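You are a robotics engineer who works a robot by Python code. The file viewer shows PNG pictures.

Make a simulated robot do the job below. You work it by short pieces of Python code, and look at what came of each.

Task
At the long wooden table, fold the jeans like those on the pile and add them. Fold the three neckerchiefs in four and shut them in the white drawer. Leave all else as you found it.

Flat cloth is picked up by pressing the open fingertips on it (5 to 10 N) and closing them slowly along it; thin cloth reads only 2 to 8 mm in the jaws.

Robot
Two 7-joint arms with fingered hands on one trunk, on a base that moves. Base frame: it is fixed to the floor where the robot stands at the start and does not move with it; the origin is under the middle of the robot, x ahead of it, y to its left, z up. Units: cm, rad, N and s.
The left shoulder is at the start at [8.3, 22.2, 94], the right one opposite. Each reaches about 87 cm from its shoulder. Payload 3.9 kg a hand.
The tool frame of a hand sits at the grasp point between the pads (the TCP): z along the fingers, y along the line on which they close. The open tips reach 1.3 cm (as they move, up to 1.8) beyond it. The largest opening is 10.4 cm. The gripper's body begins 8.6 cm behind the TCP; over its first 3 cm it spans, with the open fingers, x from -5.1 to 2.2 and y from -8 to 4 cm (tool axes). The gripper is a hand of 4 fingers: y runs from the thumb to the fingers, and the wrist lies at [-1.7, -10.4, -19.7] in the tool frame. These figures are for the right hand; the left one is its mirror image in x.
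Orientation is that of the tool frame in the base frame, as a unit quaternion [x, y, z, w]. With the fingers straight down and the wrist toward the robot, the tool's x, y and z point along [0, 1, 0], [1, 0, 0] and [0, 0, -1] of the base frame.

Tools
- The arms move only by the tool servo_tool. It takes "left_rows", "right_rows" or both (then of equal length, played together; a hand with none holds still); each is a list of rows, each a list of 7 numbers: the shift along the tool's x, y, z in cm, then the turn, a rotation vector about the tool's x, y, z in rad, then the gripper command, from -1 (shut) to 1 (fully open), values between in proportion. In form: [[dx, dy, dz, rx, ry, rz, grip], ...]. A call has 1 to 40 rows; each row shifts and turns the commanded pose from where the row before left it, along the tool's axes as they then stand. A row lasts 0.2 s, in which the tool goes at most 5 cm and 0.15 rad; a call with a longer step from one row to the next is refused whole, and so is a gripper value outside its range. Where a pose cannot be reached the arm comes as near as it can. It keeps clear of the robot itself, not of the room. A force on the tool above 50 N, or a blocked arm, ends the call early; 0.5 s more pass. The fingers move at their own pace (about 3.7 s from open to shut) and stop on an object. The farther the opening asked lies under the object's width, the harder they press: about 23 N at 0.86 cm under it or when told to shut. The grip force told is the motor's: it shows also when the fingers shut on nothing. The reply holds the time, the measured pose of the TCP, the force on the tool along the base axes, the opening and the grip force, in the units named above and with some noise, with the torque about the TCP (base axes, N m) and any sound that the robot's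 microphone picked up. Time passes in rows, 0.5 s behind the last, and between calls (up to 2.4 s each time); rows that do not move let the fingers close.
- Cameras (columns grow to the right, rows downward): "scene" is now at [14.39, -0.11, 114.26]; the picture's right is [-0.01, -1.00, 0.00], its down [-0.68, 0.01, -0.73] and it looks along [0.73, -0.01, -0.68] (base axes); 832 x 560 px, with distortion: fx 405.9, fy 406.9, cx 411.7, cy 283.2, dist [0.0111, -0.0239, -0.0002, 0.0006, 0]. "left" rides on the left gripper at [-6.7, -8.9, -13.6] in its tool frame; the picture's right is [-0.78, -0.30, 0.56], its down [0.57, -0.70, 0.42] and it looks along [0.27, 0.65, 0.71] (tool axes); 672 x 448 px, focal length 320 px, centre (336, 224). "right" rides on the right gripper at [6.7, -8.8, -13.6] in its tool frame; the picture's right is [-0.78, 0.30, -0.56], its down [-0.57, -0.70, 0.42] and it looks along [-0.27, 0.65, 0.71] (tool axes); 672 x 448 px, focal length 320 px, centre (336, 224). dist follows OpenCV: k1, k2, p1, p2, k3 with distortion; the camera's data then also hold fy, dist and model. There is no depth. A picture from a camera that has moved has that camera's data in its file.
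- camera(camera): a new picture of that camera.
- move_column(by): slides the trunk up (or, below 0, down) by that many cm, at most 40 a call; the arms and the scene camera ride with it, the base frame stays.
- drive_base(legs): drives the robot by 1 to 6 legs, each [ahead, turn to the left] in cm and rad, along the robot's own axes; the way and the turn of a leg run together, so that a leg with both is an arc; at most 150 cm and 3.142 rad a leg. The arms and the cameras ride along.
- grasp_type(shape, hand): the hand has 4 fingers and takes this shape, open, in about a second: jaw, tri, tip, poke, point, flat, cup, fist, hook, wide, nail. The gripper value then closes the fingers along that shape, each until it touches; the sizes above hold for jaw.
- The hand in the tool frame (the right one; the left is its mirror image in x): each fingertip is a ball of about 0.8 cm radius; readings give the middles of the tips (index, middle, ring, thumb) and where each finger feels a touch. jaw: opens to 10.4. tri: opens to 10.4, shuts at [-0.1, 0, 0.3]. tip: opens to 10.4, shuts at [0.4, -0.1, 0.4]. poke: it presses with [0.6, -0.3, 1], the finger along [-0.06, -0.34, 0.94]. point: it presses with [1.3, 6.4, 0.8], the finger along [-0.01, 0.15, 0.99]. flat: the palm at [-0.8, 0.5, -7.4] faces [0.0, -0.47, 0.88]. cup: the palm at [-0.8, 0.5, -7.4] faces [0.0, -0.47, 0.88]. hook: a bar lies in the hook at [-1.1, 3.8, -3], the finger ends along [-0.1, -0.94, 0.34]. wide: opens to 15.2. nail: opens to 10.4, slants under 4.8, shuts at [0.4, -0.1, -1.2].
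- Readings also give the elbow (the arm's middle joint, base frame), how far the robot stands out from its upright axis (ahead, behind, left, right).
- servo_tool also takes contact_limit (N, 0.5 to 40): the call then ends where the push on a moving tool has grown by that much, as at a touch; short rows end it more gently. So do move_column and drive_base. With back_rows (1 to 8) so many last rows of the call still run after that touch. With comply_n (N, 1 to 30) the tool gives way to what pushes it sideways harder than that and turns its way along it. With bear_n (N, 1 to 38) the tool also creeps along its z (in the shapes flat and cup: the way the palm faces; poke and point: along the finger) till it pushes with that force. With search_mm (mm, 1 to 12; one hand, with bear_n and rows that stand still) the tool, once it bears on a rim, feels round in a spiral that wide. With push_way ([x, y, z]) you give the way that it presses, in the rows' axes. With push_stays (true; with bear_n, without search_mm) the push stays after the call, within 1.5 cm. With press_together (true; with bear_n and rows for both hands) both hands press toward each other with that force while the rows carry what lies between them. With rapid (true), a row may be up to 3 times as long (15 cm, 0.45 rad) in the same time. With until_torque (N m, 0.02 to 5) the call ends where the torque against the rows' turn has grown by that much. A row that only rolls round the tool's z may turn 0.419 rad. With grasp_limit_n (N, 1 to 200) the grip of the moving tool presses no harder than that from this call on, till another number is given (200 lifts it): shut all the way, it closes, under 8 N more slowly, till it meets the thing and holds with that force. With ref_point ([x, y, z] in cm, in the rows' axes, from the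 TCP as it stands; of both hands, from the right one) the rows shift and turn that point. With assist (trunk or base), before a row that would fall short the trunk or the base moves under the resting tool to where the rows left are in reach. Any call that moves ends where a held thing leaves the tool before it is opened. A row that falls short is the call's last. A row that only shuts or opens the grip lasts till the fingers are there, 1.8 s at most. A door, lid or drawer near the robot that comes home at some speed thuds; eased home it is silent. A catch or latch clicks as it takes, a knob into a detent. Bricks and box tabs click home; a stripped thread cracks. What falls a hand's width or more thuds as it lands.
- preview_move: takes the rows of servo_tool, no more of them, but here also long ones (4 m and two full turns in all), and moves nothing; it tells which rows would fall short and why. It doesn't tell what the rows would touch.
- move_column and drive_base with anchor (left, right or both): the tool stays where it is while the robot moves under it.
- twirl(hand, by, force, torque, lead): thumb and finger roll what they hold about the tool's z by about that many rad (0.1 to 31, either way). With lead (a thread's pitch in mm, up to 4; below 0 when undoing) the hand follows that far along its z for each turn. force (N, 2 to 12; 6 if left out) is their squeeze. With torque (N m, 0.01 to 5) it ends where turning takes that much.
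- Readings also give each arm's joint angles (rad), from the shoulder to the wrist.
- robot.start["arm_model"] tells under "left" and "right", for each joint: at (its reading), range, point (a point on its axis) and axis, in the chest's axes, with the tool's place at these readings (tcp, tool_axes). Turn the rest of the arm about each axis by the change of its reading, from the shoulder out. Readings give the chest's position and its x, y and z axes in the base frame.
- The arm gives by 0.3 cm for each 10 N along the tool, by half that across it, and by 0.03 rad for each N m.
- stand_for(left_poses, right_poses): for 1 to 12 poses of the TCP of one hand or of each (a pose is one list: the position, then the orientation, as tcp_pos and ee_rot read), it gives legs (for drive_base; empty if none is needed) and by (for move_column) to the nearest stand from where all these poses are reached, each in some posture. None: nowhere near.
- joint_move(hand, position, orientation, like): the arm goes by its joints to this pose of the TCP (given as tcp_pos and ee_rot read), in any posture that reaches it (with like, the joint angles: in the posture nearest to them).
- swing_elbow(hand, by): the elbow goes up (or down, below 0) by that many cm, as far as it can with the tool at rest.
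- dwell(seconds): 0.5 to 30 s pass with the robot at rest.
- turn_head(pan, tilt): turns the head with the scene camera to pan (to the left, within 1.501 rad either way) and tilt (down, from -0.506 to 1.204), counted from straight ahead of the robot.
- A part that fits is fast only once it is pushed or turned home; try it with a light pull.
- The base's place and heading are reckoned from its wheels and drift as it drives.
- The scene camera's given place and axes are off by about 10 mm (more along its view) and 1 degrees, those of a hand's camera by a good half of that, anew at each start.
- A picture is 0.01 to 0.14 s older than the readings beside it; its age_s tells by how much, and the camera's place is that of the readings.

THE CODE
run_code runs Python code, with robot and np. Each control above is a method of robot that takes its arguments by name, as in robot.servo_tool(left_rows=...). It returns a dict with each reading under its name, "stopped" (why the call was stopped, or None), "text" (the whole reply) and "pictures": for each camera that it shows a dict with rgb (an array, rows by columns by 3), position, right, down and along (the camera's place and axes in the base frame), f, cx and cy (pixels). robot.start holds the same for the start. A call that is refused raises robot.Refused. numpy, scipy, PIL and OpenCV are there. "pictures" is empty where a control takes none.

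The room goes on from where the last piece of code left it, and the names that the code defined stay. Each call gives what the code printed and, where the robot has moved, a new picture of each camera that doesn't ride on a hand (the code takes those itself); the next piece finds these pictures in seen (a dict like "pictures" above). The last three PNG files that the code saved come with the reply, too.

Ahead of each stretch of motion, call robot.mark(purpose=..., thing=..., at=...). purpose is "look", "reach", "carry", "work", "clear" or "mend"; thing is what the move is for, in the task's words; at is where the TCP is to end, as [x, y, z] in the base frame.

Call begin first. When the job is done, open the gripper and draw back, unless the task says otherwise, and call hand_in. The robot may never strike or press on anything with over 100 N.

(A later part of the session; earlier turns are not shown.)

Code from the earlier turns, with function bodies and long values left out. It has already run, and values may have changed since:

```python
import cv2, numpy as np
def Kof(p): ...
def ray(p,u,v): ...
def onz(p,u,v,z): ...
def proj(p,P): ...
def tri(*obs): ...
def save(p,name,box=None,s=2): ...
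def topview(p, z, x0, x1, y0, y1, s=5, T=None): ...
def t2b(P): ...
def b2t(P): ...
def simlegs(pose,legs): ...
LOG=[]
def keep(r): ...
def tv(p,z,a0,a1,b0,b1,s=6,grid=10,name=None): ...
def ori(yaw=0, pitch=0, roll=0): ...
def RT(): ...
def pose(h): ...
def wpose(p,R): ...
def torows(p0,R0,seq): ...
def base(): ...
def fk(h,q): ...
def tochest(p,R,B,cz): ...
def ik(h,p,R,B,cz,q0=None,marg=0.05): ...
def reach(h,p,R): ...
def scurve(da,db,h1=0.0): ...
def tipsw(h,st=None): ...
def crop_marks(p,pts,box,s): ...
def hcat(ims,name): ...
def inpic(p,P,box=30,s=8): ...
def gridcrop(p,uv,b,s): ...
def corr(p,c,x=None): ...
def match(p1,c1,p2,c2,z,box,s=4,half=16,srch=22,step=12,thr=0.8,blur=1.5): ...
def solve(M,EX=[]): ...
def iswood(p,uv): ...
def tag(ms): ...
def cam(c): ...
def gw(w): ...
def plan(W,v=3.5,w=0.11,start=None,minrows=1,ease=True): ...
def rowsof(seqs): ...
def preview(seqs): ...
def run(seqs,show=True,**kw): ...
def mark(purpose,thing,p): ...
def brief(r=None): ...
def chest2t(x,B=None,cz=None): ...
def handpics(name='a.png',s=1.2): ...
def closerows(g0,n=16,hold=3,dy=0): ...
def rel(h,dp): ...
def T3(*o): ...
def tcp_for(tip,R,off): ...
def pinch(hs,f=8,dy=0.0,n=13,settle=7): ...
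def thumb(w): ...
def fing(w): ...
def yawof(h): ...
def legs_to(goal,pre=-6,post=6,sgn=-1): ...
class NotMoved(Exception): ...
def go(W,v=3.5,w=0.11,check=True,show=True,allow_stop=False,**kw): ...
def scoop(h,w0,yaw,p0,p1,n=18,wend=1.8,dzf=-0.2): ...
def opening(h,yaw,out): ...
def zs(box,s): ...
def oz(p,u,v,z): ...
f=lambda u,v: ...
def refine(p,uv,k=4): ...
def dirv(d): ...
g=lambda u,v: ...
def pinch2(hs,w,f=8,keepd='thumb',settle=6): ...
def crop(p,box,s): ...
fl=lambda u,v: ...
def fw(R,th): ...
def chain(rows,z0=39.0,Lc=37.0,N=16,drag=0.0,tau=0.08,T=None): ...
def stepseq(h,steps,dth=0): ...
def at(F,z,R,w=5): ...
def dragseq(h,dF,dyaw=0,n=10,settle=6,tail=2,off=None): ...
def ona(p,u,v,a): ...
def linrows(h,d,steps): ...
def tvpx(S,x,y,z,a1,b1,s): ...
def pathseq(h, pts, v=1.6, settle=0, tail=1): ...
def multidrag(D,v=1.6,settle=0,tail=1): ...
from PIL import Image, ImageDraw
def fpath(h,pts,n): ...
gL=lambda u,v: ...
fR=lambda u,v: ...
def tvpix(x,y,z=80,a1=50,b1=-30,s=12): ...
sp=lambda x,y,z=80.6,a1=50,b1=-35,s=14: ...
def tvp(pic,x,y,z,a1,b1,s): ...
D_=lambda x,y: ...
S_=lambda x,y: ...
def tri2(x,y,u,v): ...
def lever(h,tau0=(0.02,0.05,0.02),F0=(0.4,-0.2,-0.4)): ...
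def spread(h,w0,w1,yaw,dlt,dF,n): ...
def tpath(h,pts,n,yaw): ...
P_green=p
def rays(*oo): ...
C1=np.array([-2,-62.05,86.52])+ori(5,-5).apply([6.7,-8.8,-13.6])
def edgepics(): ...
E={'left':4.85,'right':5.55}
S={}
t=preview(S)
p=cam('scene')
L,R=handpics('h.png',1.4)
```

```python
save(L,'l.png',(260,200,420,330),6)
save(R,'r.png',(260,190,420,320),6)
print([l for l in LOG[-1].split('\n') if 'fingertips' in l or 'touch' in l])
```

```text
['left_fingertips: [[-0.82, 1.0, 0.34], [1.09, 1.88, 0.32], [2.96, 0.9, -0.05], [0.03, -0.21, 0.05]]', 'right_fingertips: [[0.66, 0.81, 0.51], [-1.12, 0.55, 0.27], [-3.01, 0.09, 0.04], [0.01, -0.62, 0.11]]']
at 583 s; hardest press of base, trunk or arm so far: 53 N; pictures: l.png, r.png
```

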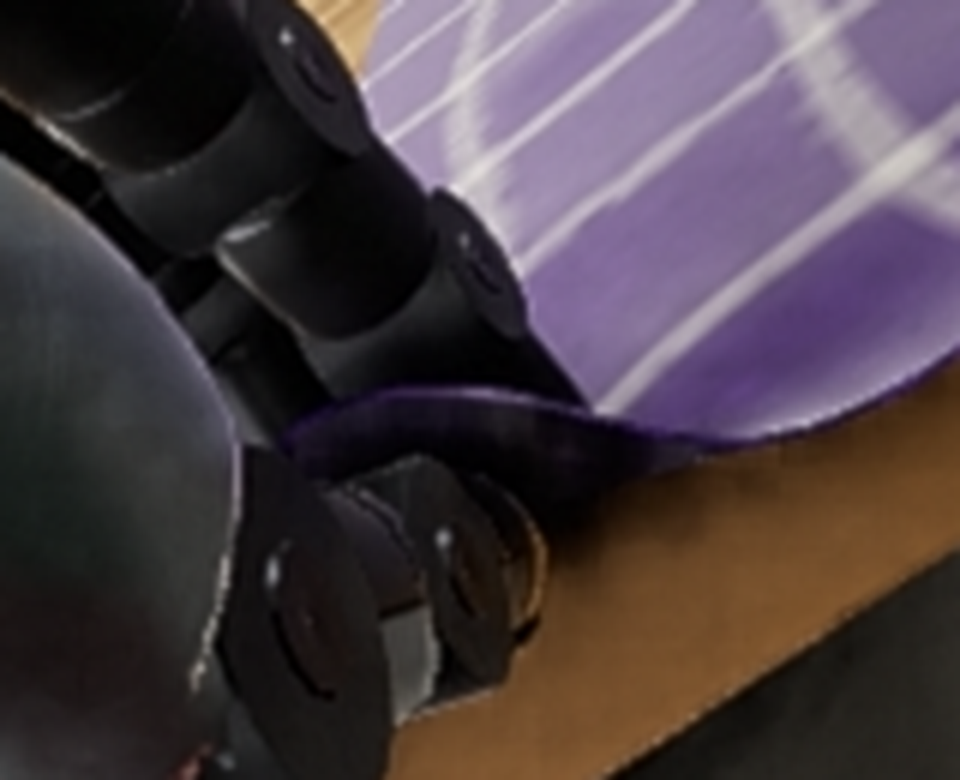

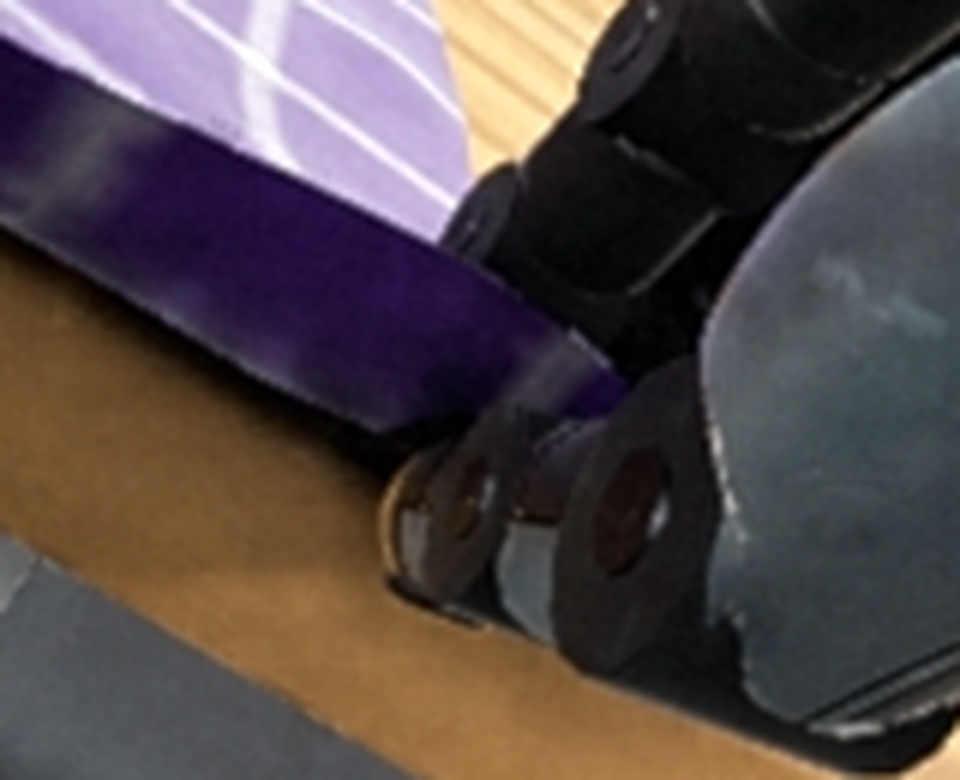

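```python
W={'left':[((5.4,-36.1,84.3),ori(0,27)),((8.8,-35.4,88.0),ori(0,17)),((13.0,-34.7,90.8),ori(0,7))],
   'right':[((6.1,-66.9,84.3),ori(0,27)),((9.2,-66.4,88.0),ori(0,17)),((13.0,-65.9,90.8),ori(0,7))]}
mark('work','purple neckerchief',(25.5,-34.7,90.8))
r=go(W,v=2.2)
p=cam('scene'); tv(p,80.2,-5,50,-85,-20,13,5,'t.png'); L,R=handpics('h.png',1.4)
```

```text
t 584.7 stopped None base [-44.55 -60.46   0.02] cz 121.08
  left [ 13.05 -34.64  90.5 ] F [-0.4 -1.5  0. ] w 0.3 gf 22.7 elb [-30. -17. 103.] q [ 0.22  0.89 -0.48  2.06  0.37 -1.14  0.8 ]
  right [ 13.03 -65.91  90.29] F [ 0.1  1.3 -0.3] w 0.0 gf 23.2 elb [-25. -86.  94.] q [ 0.31  0.21 -0.61  1.89 -0.16 -1.44  0.75]
  > left joints allow a turn about the tool's z of: [3.84, -1.92]
  > right joints allow a turn about the tool's z of: [0.873, -4.189]
  > hardest press of base, trunk or arm so far: 53 N
  > stops so far: 2
at 585 s; hardest press of base, trunk or arm so far: 53 N; pictures: scene, t.png, h.png
```

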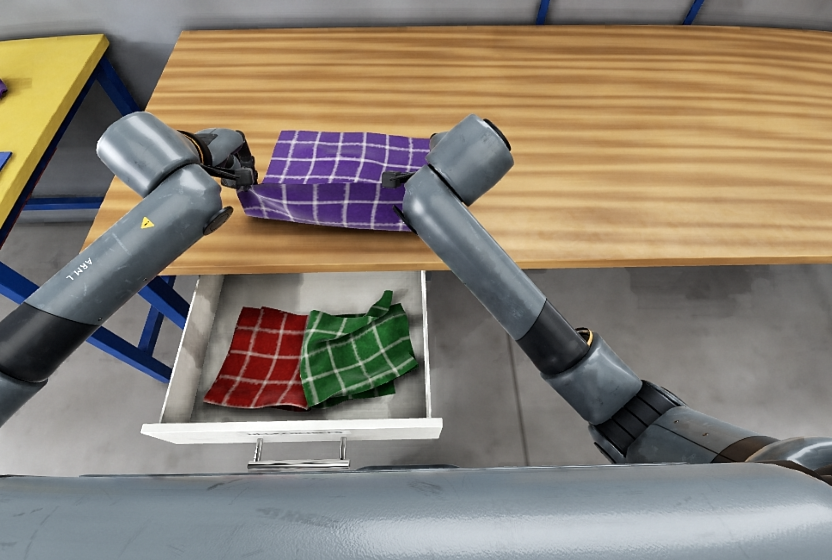

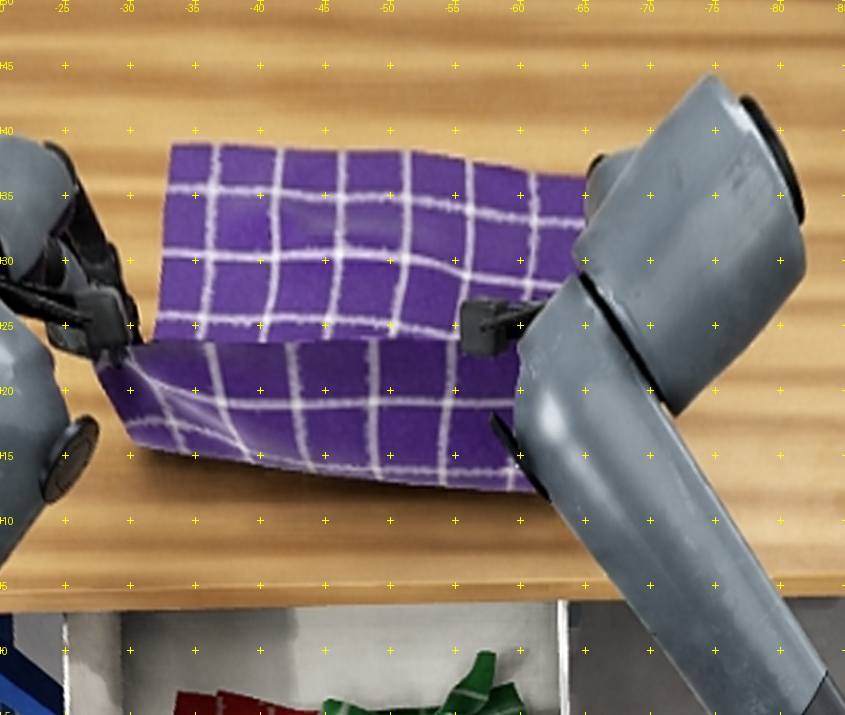

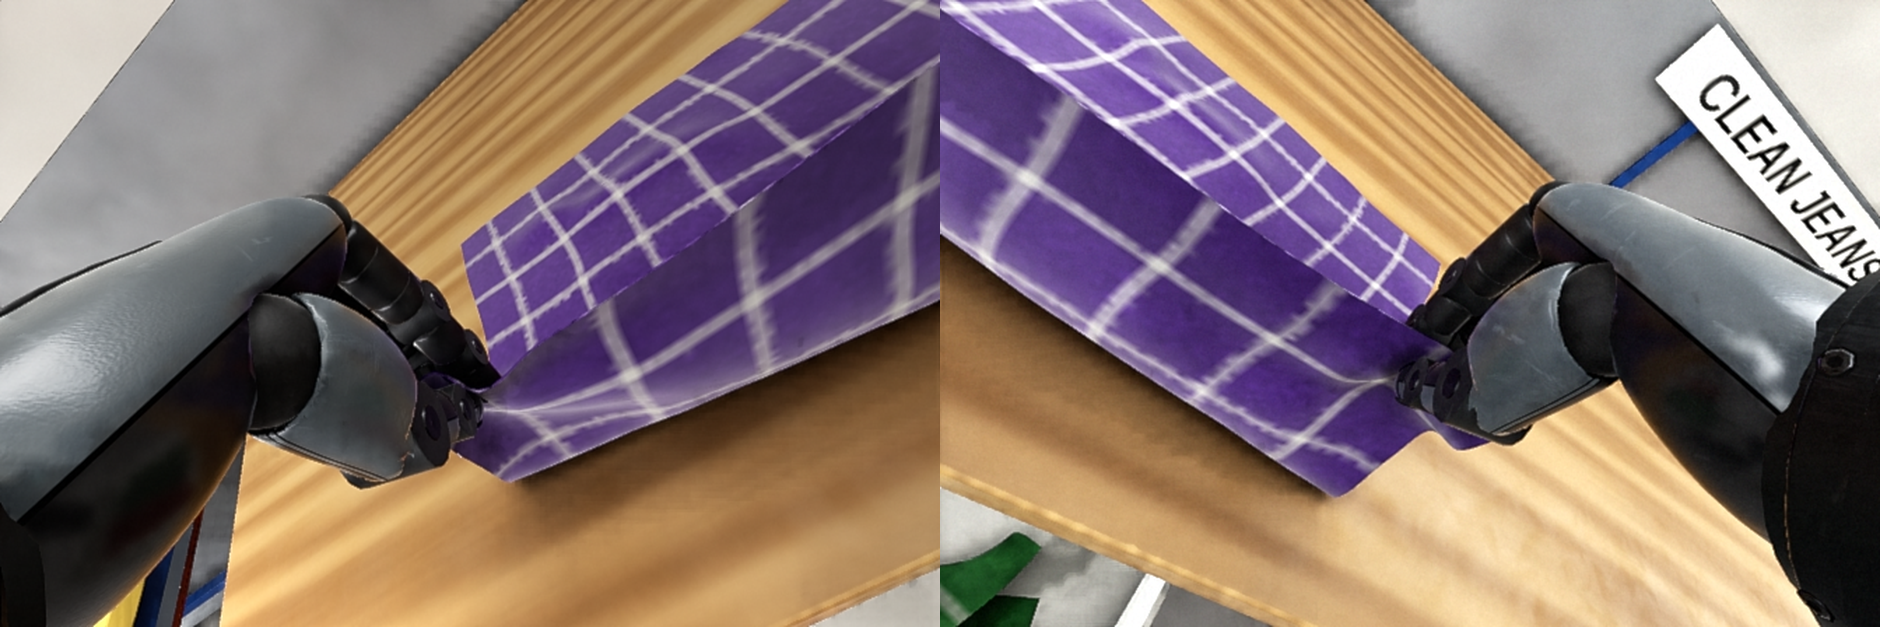

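```python
r=keep(robot.drive_base(legs=[[10,0]],contact_limit=15)); brief()
p=cam('scene'); tv(p,80.2,-5,50,-85,-20,13,5,'t.png'); L,R=handpics('h.png',1.4)
```

```text
t 587.3 stopped None base [-34.69 -60.5    0.02] cz 121.06
  left [ 22.91 -34.28  90.48] F [-0.6 -1.6  0. ] w 0.3 gf 23.1 elb [-20. -16. 103.] q [ 0.22  0.89 -0.48  2.05  0.37 -1.13  0.8 ]
  right [ 22.87 -65.57  90.28] F [ 0.4  1.  -0.2] w 0.0 gf 22.6 elb [-15. -86.  94.] q [ 0.31  0.21 -0.61  1.89 -0.16 -1.44  0.75]
  > hardest press of base, trunk or arm so far: 53 N
  > stops so far: 2
at 587 s; hardest press of base, trunk or arm so far: 53 N; pictures: scene, t.png, h.png
```

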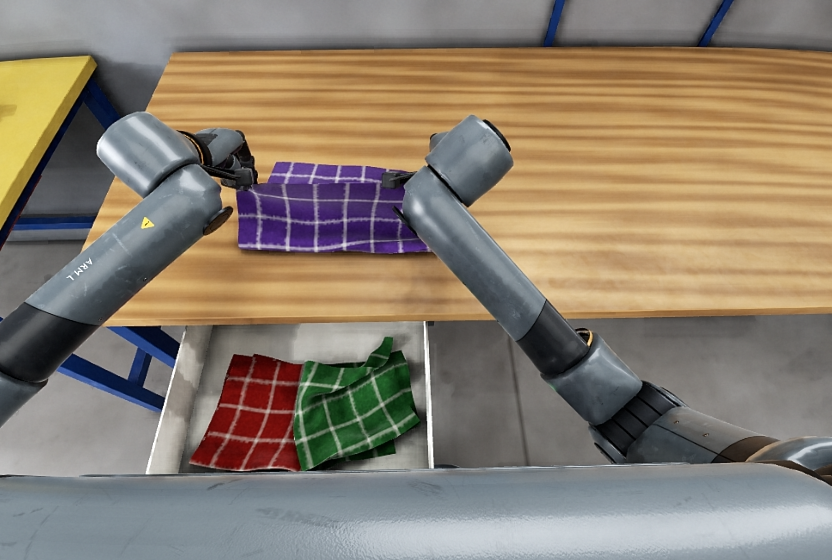

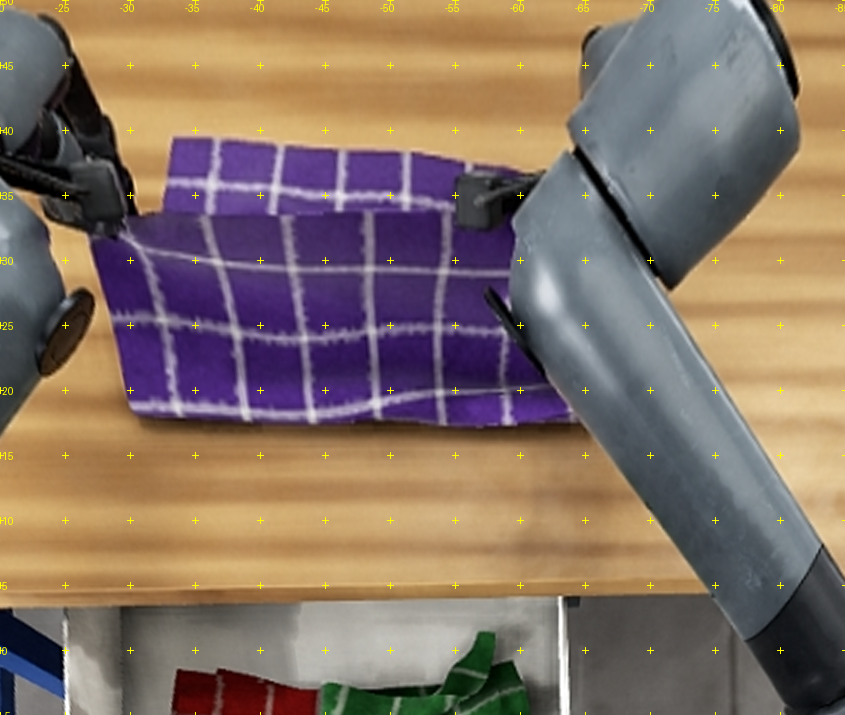

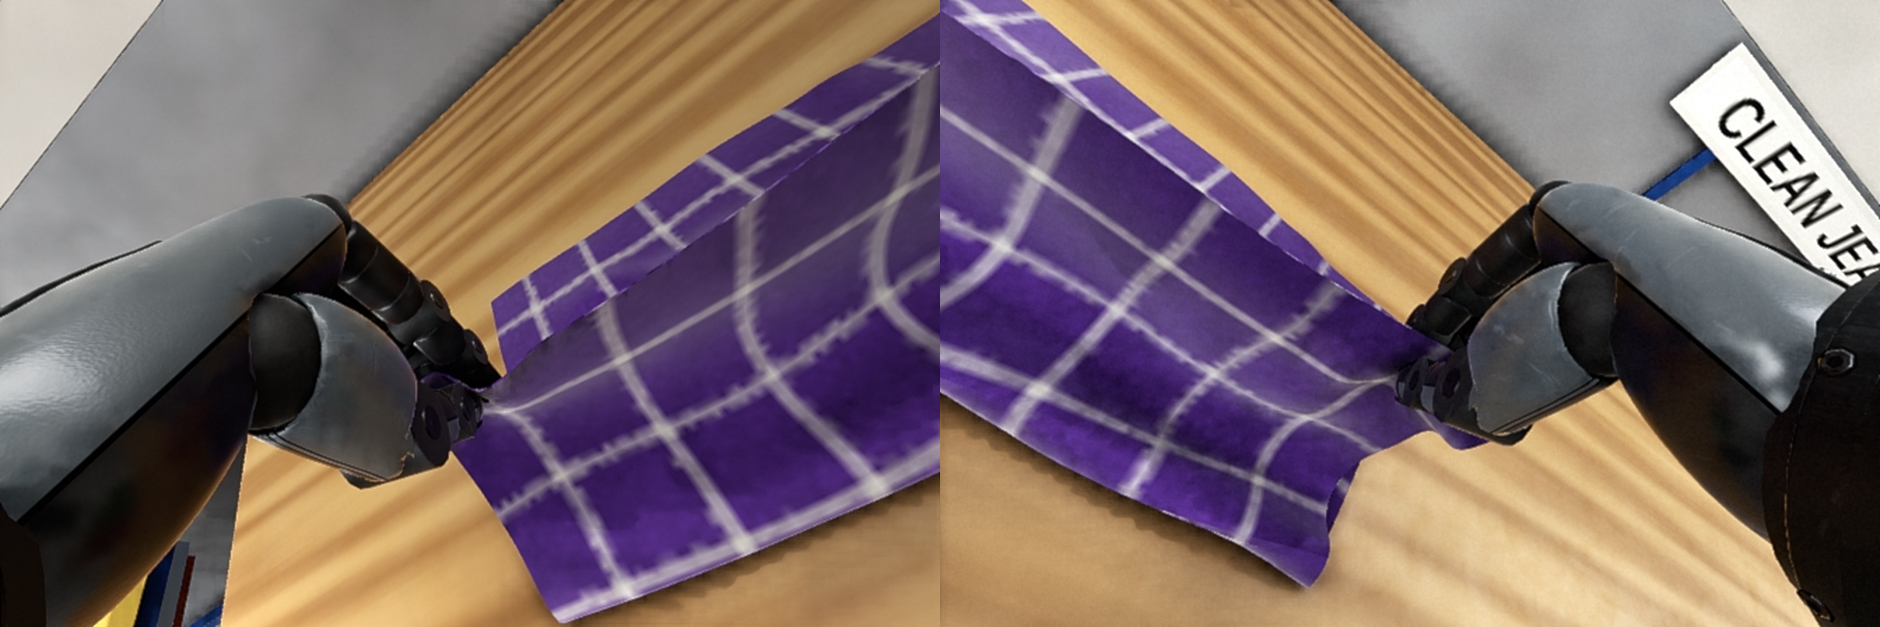

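```python
for nm,o in [('L corner',gL(492,301)),('L1',gL(524,281)),('L2',gL(583,243)),('L3',gL(638,201)),('L4',gL(701,157)),('L1 x l1',gL(536,309)),('R L3',fR(1106,73)),('R L4',fR(1168,124)),('R L5',fR(1224,169)),('R L6',fR(1281,217)),('R L7',fR(1326,264)),('R L5 x l1',fR(1206,188))]:
    print(nm,np.round(oz(*o,80.2),1))
save(R,'r.png',(180,100,420,440),3.4)
for pt in (-20,-25,-30):
    S=plan({'left':[((35.1,-35.8,82.8),ori(-4,pt))],'right':[((31.9,-66.2,82.8),ori(-4,pt))]},v=3)
    print(pt,preview(S))
```

```text
L corner [ 39.2 -33.4  80.2]
L1 [ 38.9 -36.4  80.2]
L2 [ 38.4 -41.6  80.2]
L3 [ 38.5 -46.3  80.2]
L4 [ 38.3 -51.   80.2]
L1 x l1 [ 35.6 -36.2  80.2]
R L3 [ 38.  -41.8  80.2]
R L4 [ 37.7 -46.5  80.2]
R L5 [ 37.5 -51.   80.2]
R L6 [ 37.  -55.9  80.2]
R L7 [ 35.9 -60.5  80.2]
R L5 x l1 [ 34.8 -51.2  80.2]
-20 every row is in reach
-25 every row is in reach
-30 left hand would fall short: row 7 (row 7: the arm is stretched; short by 0.5 cm and 0.017 rad; the last pose is in reach with the trunk moved by -5.0 cm; with assist the robot looks for a place from which the rows are in reach)
at 587 s; hardest press of base, trunk or arm so far: 53 N; pictures: scene, r.png
```

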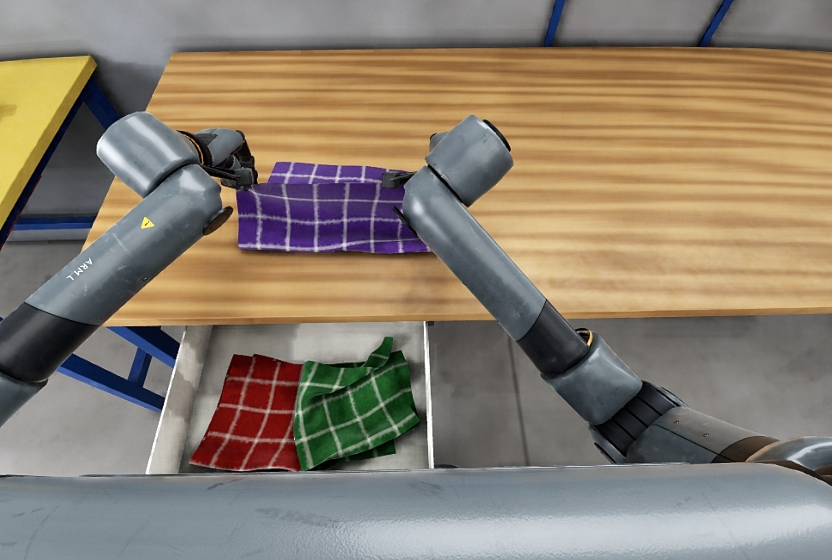

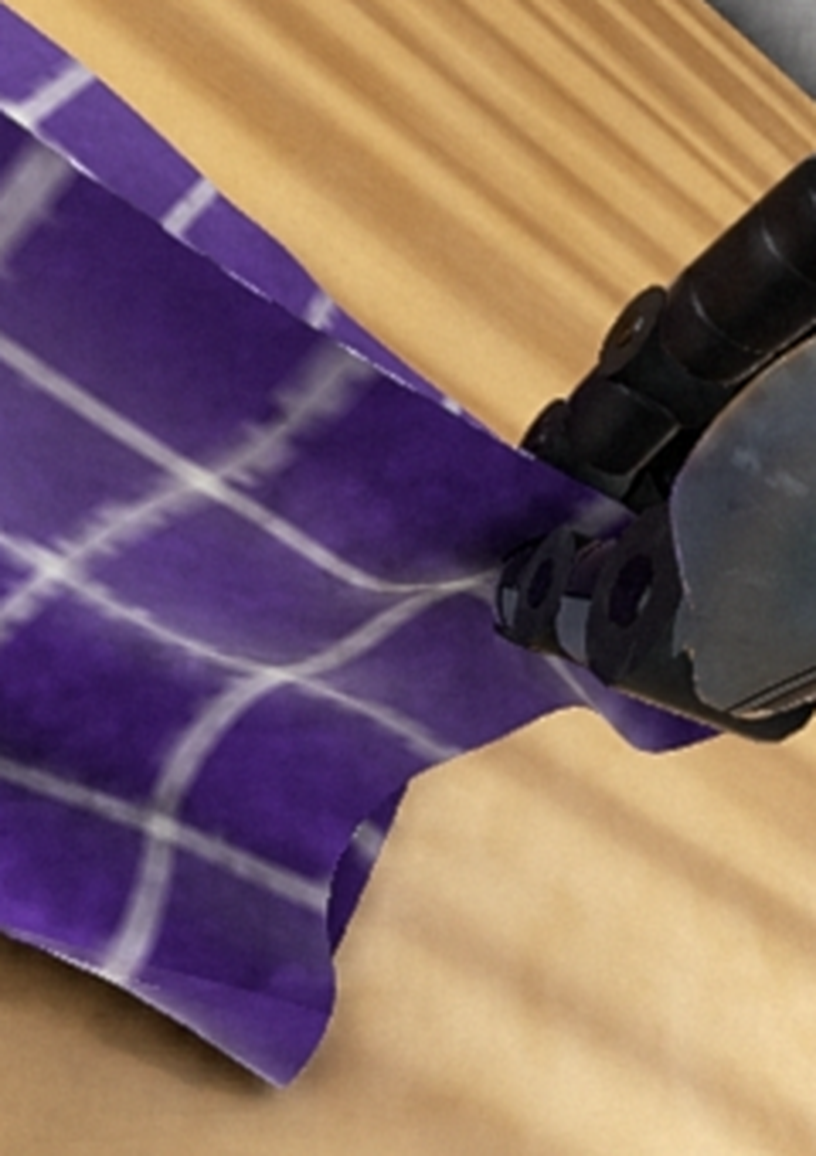

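```python
W={'left':[((28.8,-35.0,88.6),ori(-2,-6)),((33.0,-35.6,85.4),ori(-4,-18)),((35.0,-35.8,82.8),ori(-4,-25))],
   'right':[((26.6,-65.7,87.8),ori(-2,-8)),((29.9,-66.1,85.0),ori(-4,-22)),((31.9,-66.3,82.8),ori(-4,-30))]}
mark('work','purple neckerchief',W['left'][-1][0])
r=go(W,v=2.0)
p=cam('scene'); tv(p,80.5,5,50,-85,-20,14,5,'t.png'); L,R=handpics('h.png',1.4)
```

```text
t 589.8 stopped None base [-34.7  -60.51   0.02] cz 121.05
  left [ 34.94 -35.79  82.8 ] F [-0.7 -0.1  0.6] w 0.3 gf 23.3 elb [ -1. -32. 110.] q [ 1.02  0.44 -0.75  0.74  0.92 -1.27  0.26]
  right [ 31.89 -66.3   82.85] F [ 0.9 -0.  -0.2] w 0.0 gf 22.7 elb [ -0. -80. 107.] q [ 0.99  0.16 -0.62  0.81  0.63 -1.46  0.66]
  > left joints allow a turn about the tool's z of: [0.175, -0.698]
  > right joints allow a turn about the tool's z of: [0.524, -0.698]
  > hardest press of base, trunk or arm so far: 53 N
  > stops so far: 2
at 590 s; hardest press of base, trunk or arm so far: 53 N; pictures: scene, t.png, h.png
```

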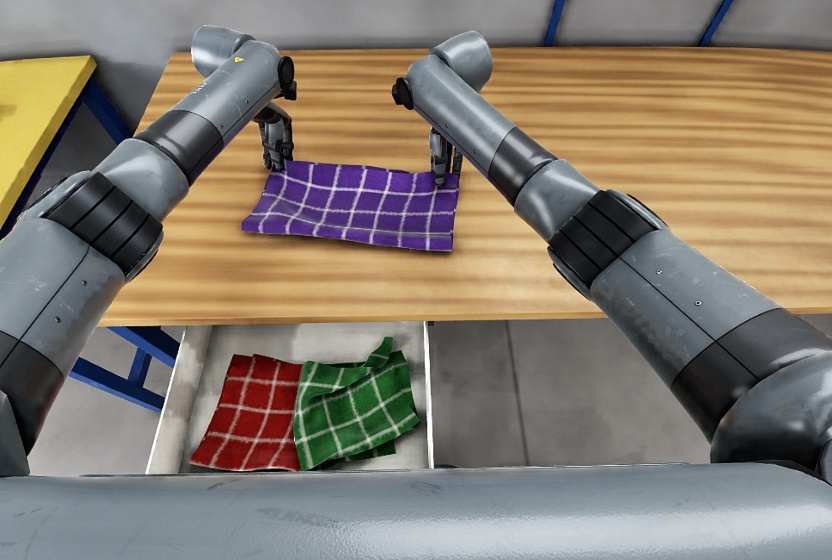

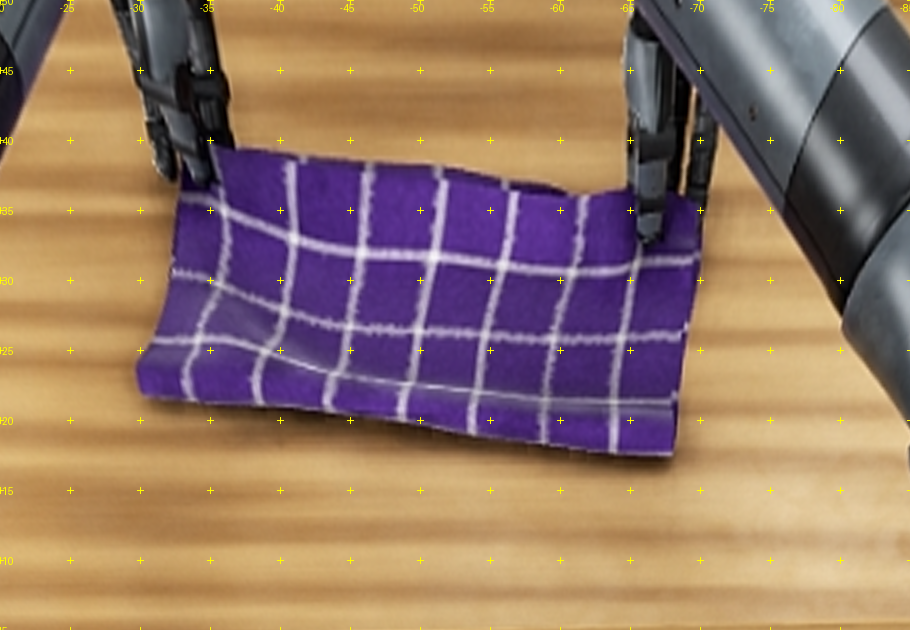

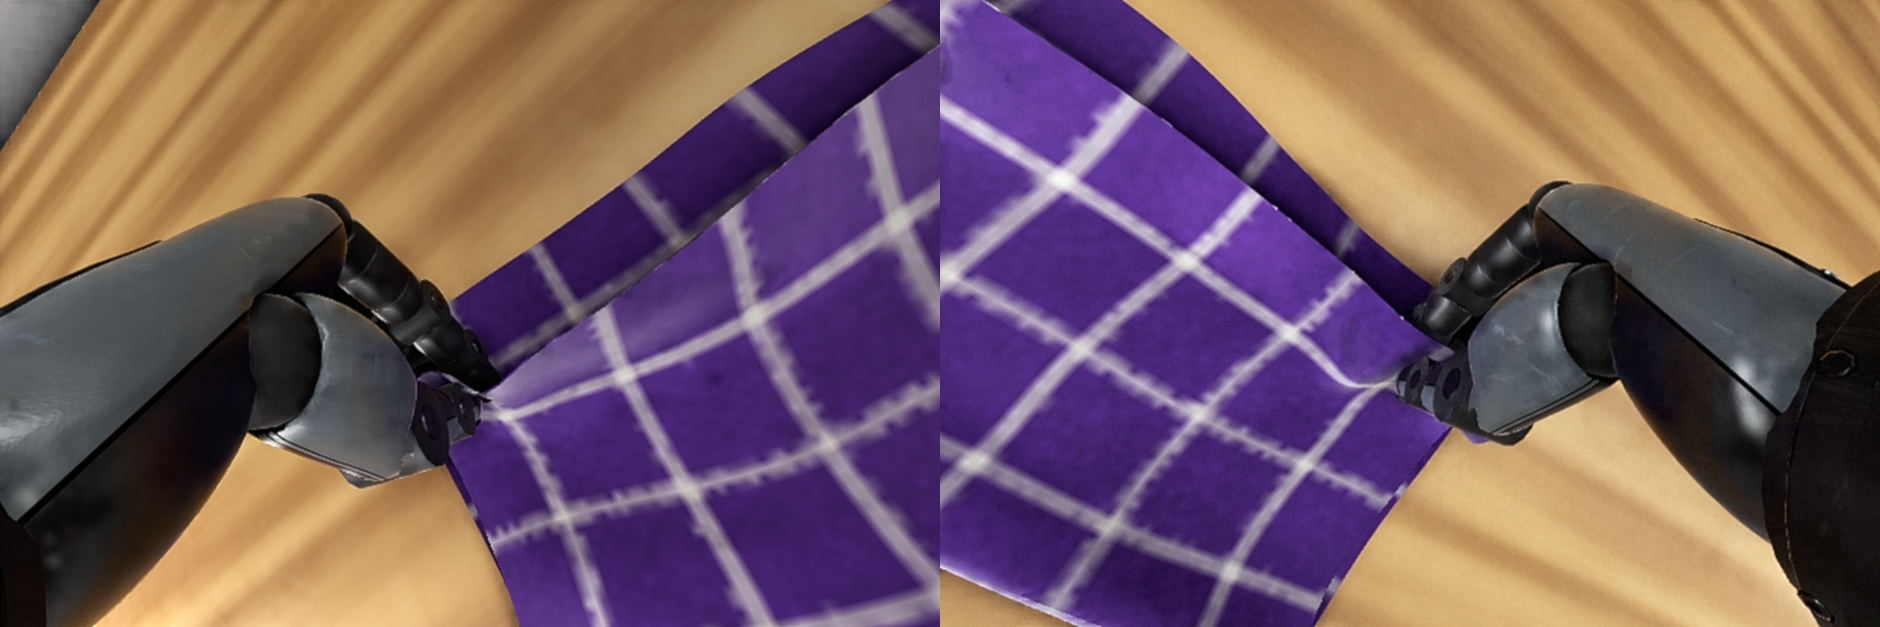

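```python
S={'left':fpath('left',[((37.4,-36.0,82.0),ori(-4,-19),0.0),((39.5,None,82.0),ori(-4,-18),2.6),((42.3,None,82.5),ori(-4,-12),4.6),((41.5,-36,89),ori(-10,-3),6.0)],[4,5,4,4]),
   'right':fpath('right',[((33.8,-66.6,82.1),ori(-4,-27),0.0),((36.0,None,82.1),ori(-4,-26),2.6),((39.6,None,82.6),ori(-4,-18),4.8),((40.0,-66.5,89),ori(5,-6),6.0)],[4,5,4,4])}
t=preview(S); print(t); assert 'fall short' not in t
mark('clear','purple neckerchief',S['right'][-1][0])
r=run(S)
p=cam('scene'); tv(p,80.5,5,50,-85,-20,14,5,'t.png'); L,R=handpics('h.png',1.4)
```

```text
every row is in reach
t 593.8 stopped None base [-34.7  -60.51   0.02] cz 121.05
  left [ 37.84 -35.39  89.6 ] F [0.1 0.2 0.4] w 5.85 gf 0.0 elb [ -5. -24. 107.] q [ 0.8   0.66 -0.64  1.27  0.78 -1.08  0.33]
  right [ 36.27 -66.83  89.75] F [ 0.1 -0.2 -0.2] w 5.88 gf 0.0 elb [ -2. -86. 105.] q [ 0.84  0.32 -0.63  1.25  0.42 -1.31  0.65]
  > left joints allow a turn about the tool's z of: [0.873, -1.571]
  > right joints allow a turn about the tool's z of: [1.222, -1.222]
  > hardest press of base, trunk or arm so far: 53 N
  > stops so far: 2
at 594 s; hardest press of base, trunk or arm so far: 53 N; pictures: scene, t.png, h.png
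```

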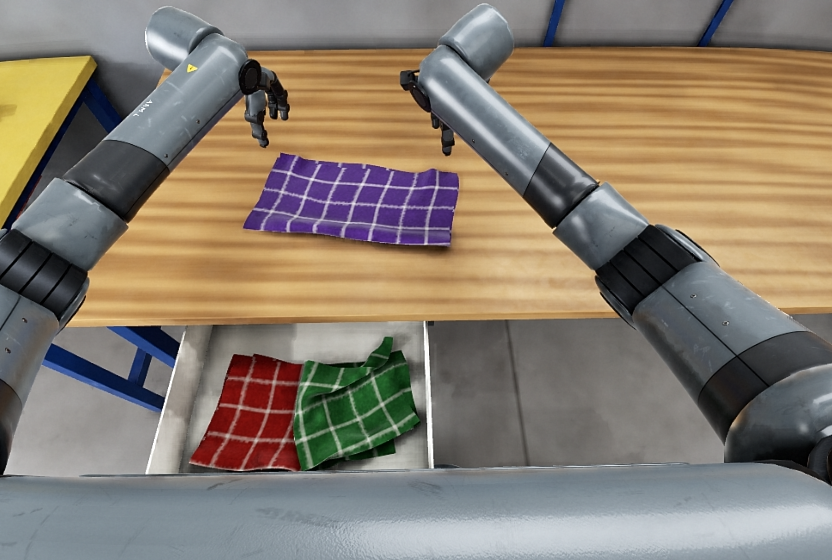

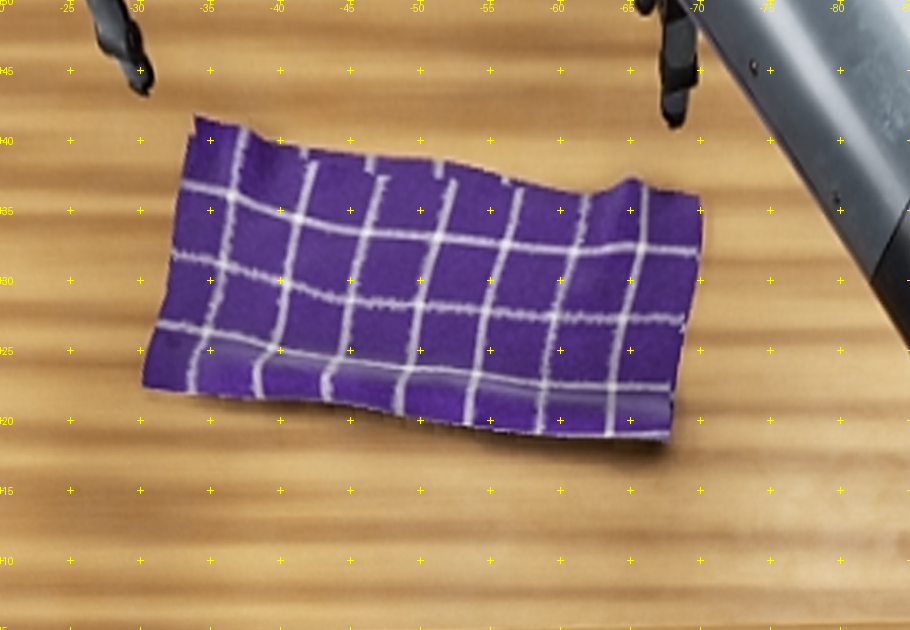

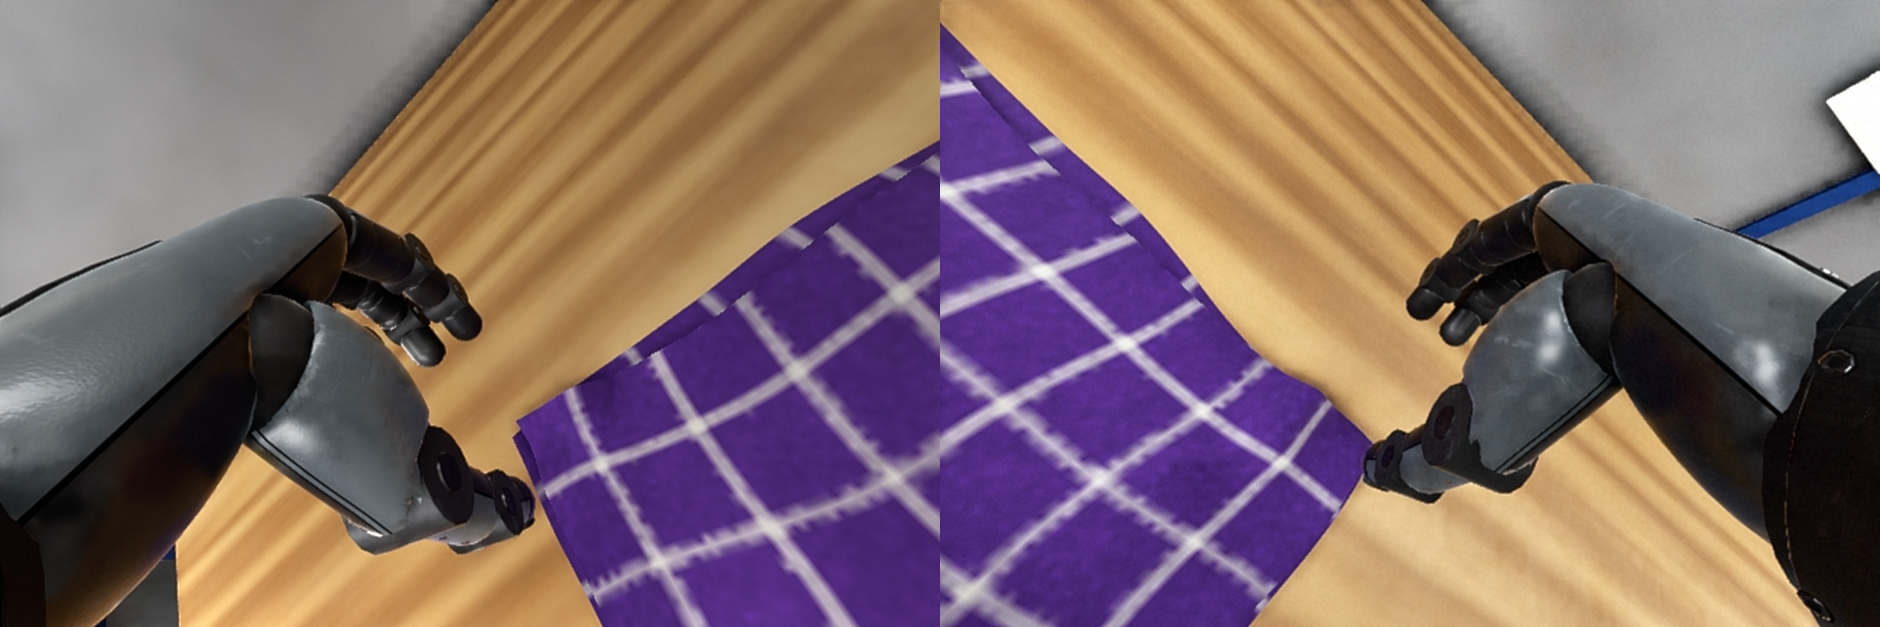

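```python
mark('reach','purple neckerchief',(33.6,-51.1,82))
r=keep(robot.drive_base(legs=[[6.5,0]])); brief()
p=cam('scene'); tv(p,80.5,10,46,-75,-25,20,5,'t.png')
RL2=ori(-99,2); RR2=ori(81,2)
NL=np.array([23.8,-49.5,82.0]); FR=np.array([33.7,-51.15,82.0])
W={'left':[((30,-38,90),ori(-60,0),gw(6.5)),(NL+[-0.3,2,4.5],ori(-95,2),gw(7)),(NL+[0,0,1.5],RL2,None),(NL,RL2,None)],
   'right':[((38,-62,90),ori(45,0),gw(6.5)),(FR+[0.5,-2,4.5],ori(77,2),gw(7)),(FR+[0,0,1.5],RR2,None),(FR,RR2,None)]}
S=plan(W,v=[3.5,3,2,1.0]); print(preview(S),len(S['left']))
```

```text
t 595.4 stopped None base [-28.18 -59.91   0.02] cz 121.05
  left [ 44.71 -35.21  89.18] F [-0.2 -0.1 -0.4] w 5.88 gf 0.0 elb [  1. -24. 107.] q [ 0.8   0.66 -0.64  1.26  0.78 -1.08  0.32]
  right [ 43.16 -66.65  89.35] F [ 0.8 -0.6 -0.3] w 5.95 gf 0.0 elb [  4. -85. 105.] q [ 0.84  0.31 -0.63  1.24  0.42 -1.31  0.65]
  > hardest press of base, trunk or arm so far: 53 N
  > stops so far: 2
every row is in reach 18
at 595 s; hardest press of base, trunk or arm so far: 53 N; pictures: scene, t.png
```

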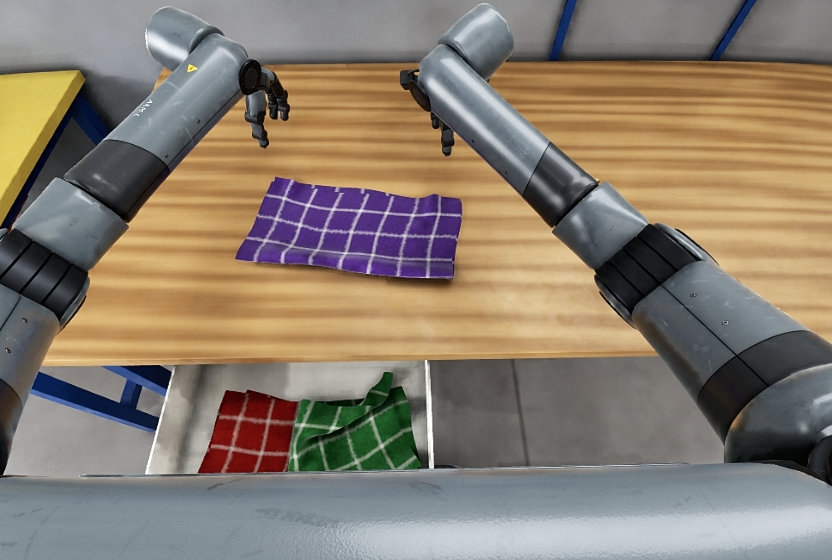

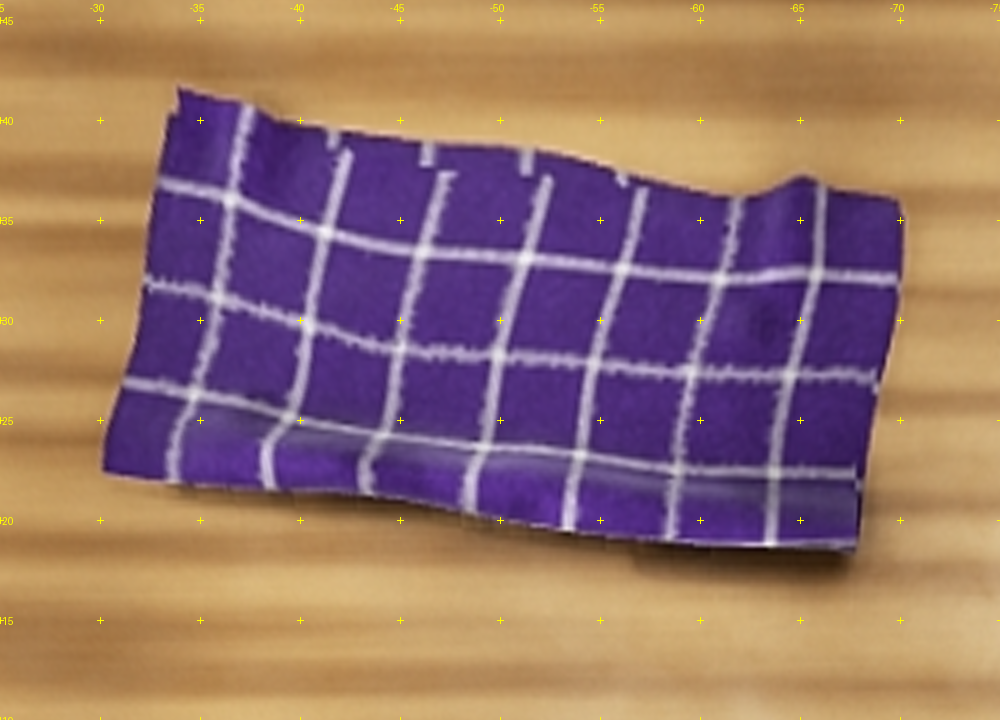

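```python
RL2=ori(-100,2); RR2=ori(80,2)
NL=np.array([23.4,-49.8,82.0]); FR=np.array([33.4,-51.8,82.0])
W={'left':[((30,-38,90),ori(-60,0),gw(6.5)),(NL+[-0.3,2,4.5],ori(-96,2),gw(7)),(NL+[0,0,1.5],RL2,None),(NL,RL2,None)],
   'right':[((38,-62,90),ori(45,0),gw(6.5)),(FR+[0.5,-2,4.5],ori(76,2),gw(7)),(FR+[0,0,1.5],RR2,None),(FR,RR2,None)]}
S=plan(W,v=[3.5,3,2,1.0]); t=preview(S); print(t); assert 'fall short' not in t
r=run(S)
for h in ['left','right']: print(np.round([b2t(x) for x in tipsw(h)],2))
print(r['stopped'])
p=cam('scene'); save(p,'s.png',(180,40,520,300),3.2); L,R=handpics('h.png',1.4)
```

```text
every row is in reach
t 599.4 stopped None base [-28.21 -59.91   0.02] cz 121.04
  left [ 23.08 -49.87  82.26] F [-0.5  0.2  0.5] w 7.0 gf 0.0 elb [ -4. -22. 104.] q [ 0.58  0.71 -0.7   1.68  1.49 -1.3  -1.06]
  right [ 33.07 -51.81  82.23] F [ 0.5 -0.6 -0.1] w 6.95 gf 0.0 elb [  4. -83. 104.] q [ 0.83  0.23 -0.76  1.2   1.12 -1.08 -0.66]
  > left joints allow a turn about the tool's z of: [1.222, -2.967]
  > right joints allow a turn about the tool's z of: [1.396, -0.524]
  > hardest press of base, trunk or arm so far: 53 N
  > stops so far: 2
[[ 21.27 -53.9   82.03]
 [ 23.42 -54.31  81.96]
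 [ 25.63 -54.53  82.44]
 [ 23.84 -45.49  81.9 ]]
[[ 32.68 -47.51  81.98]
 [ 34.92 -47.82  82.  ]
 [ 37.1  -48.27  82.34]
 [ 32.28 -55.95  81.8 ]]
None
at 599 s; hardest press of base, trunk or arm so far: 53 N; pictures: scene, s.png, h.png
```

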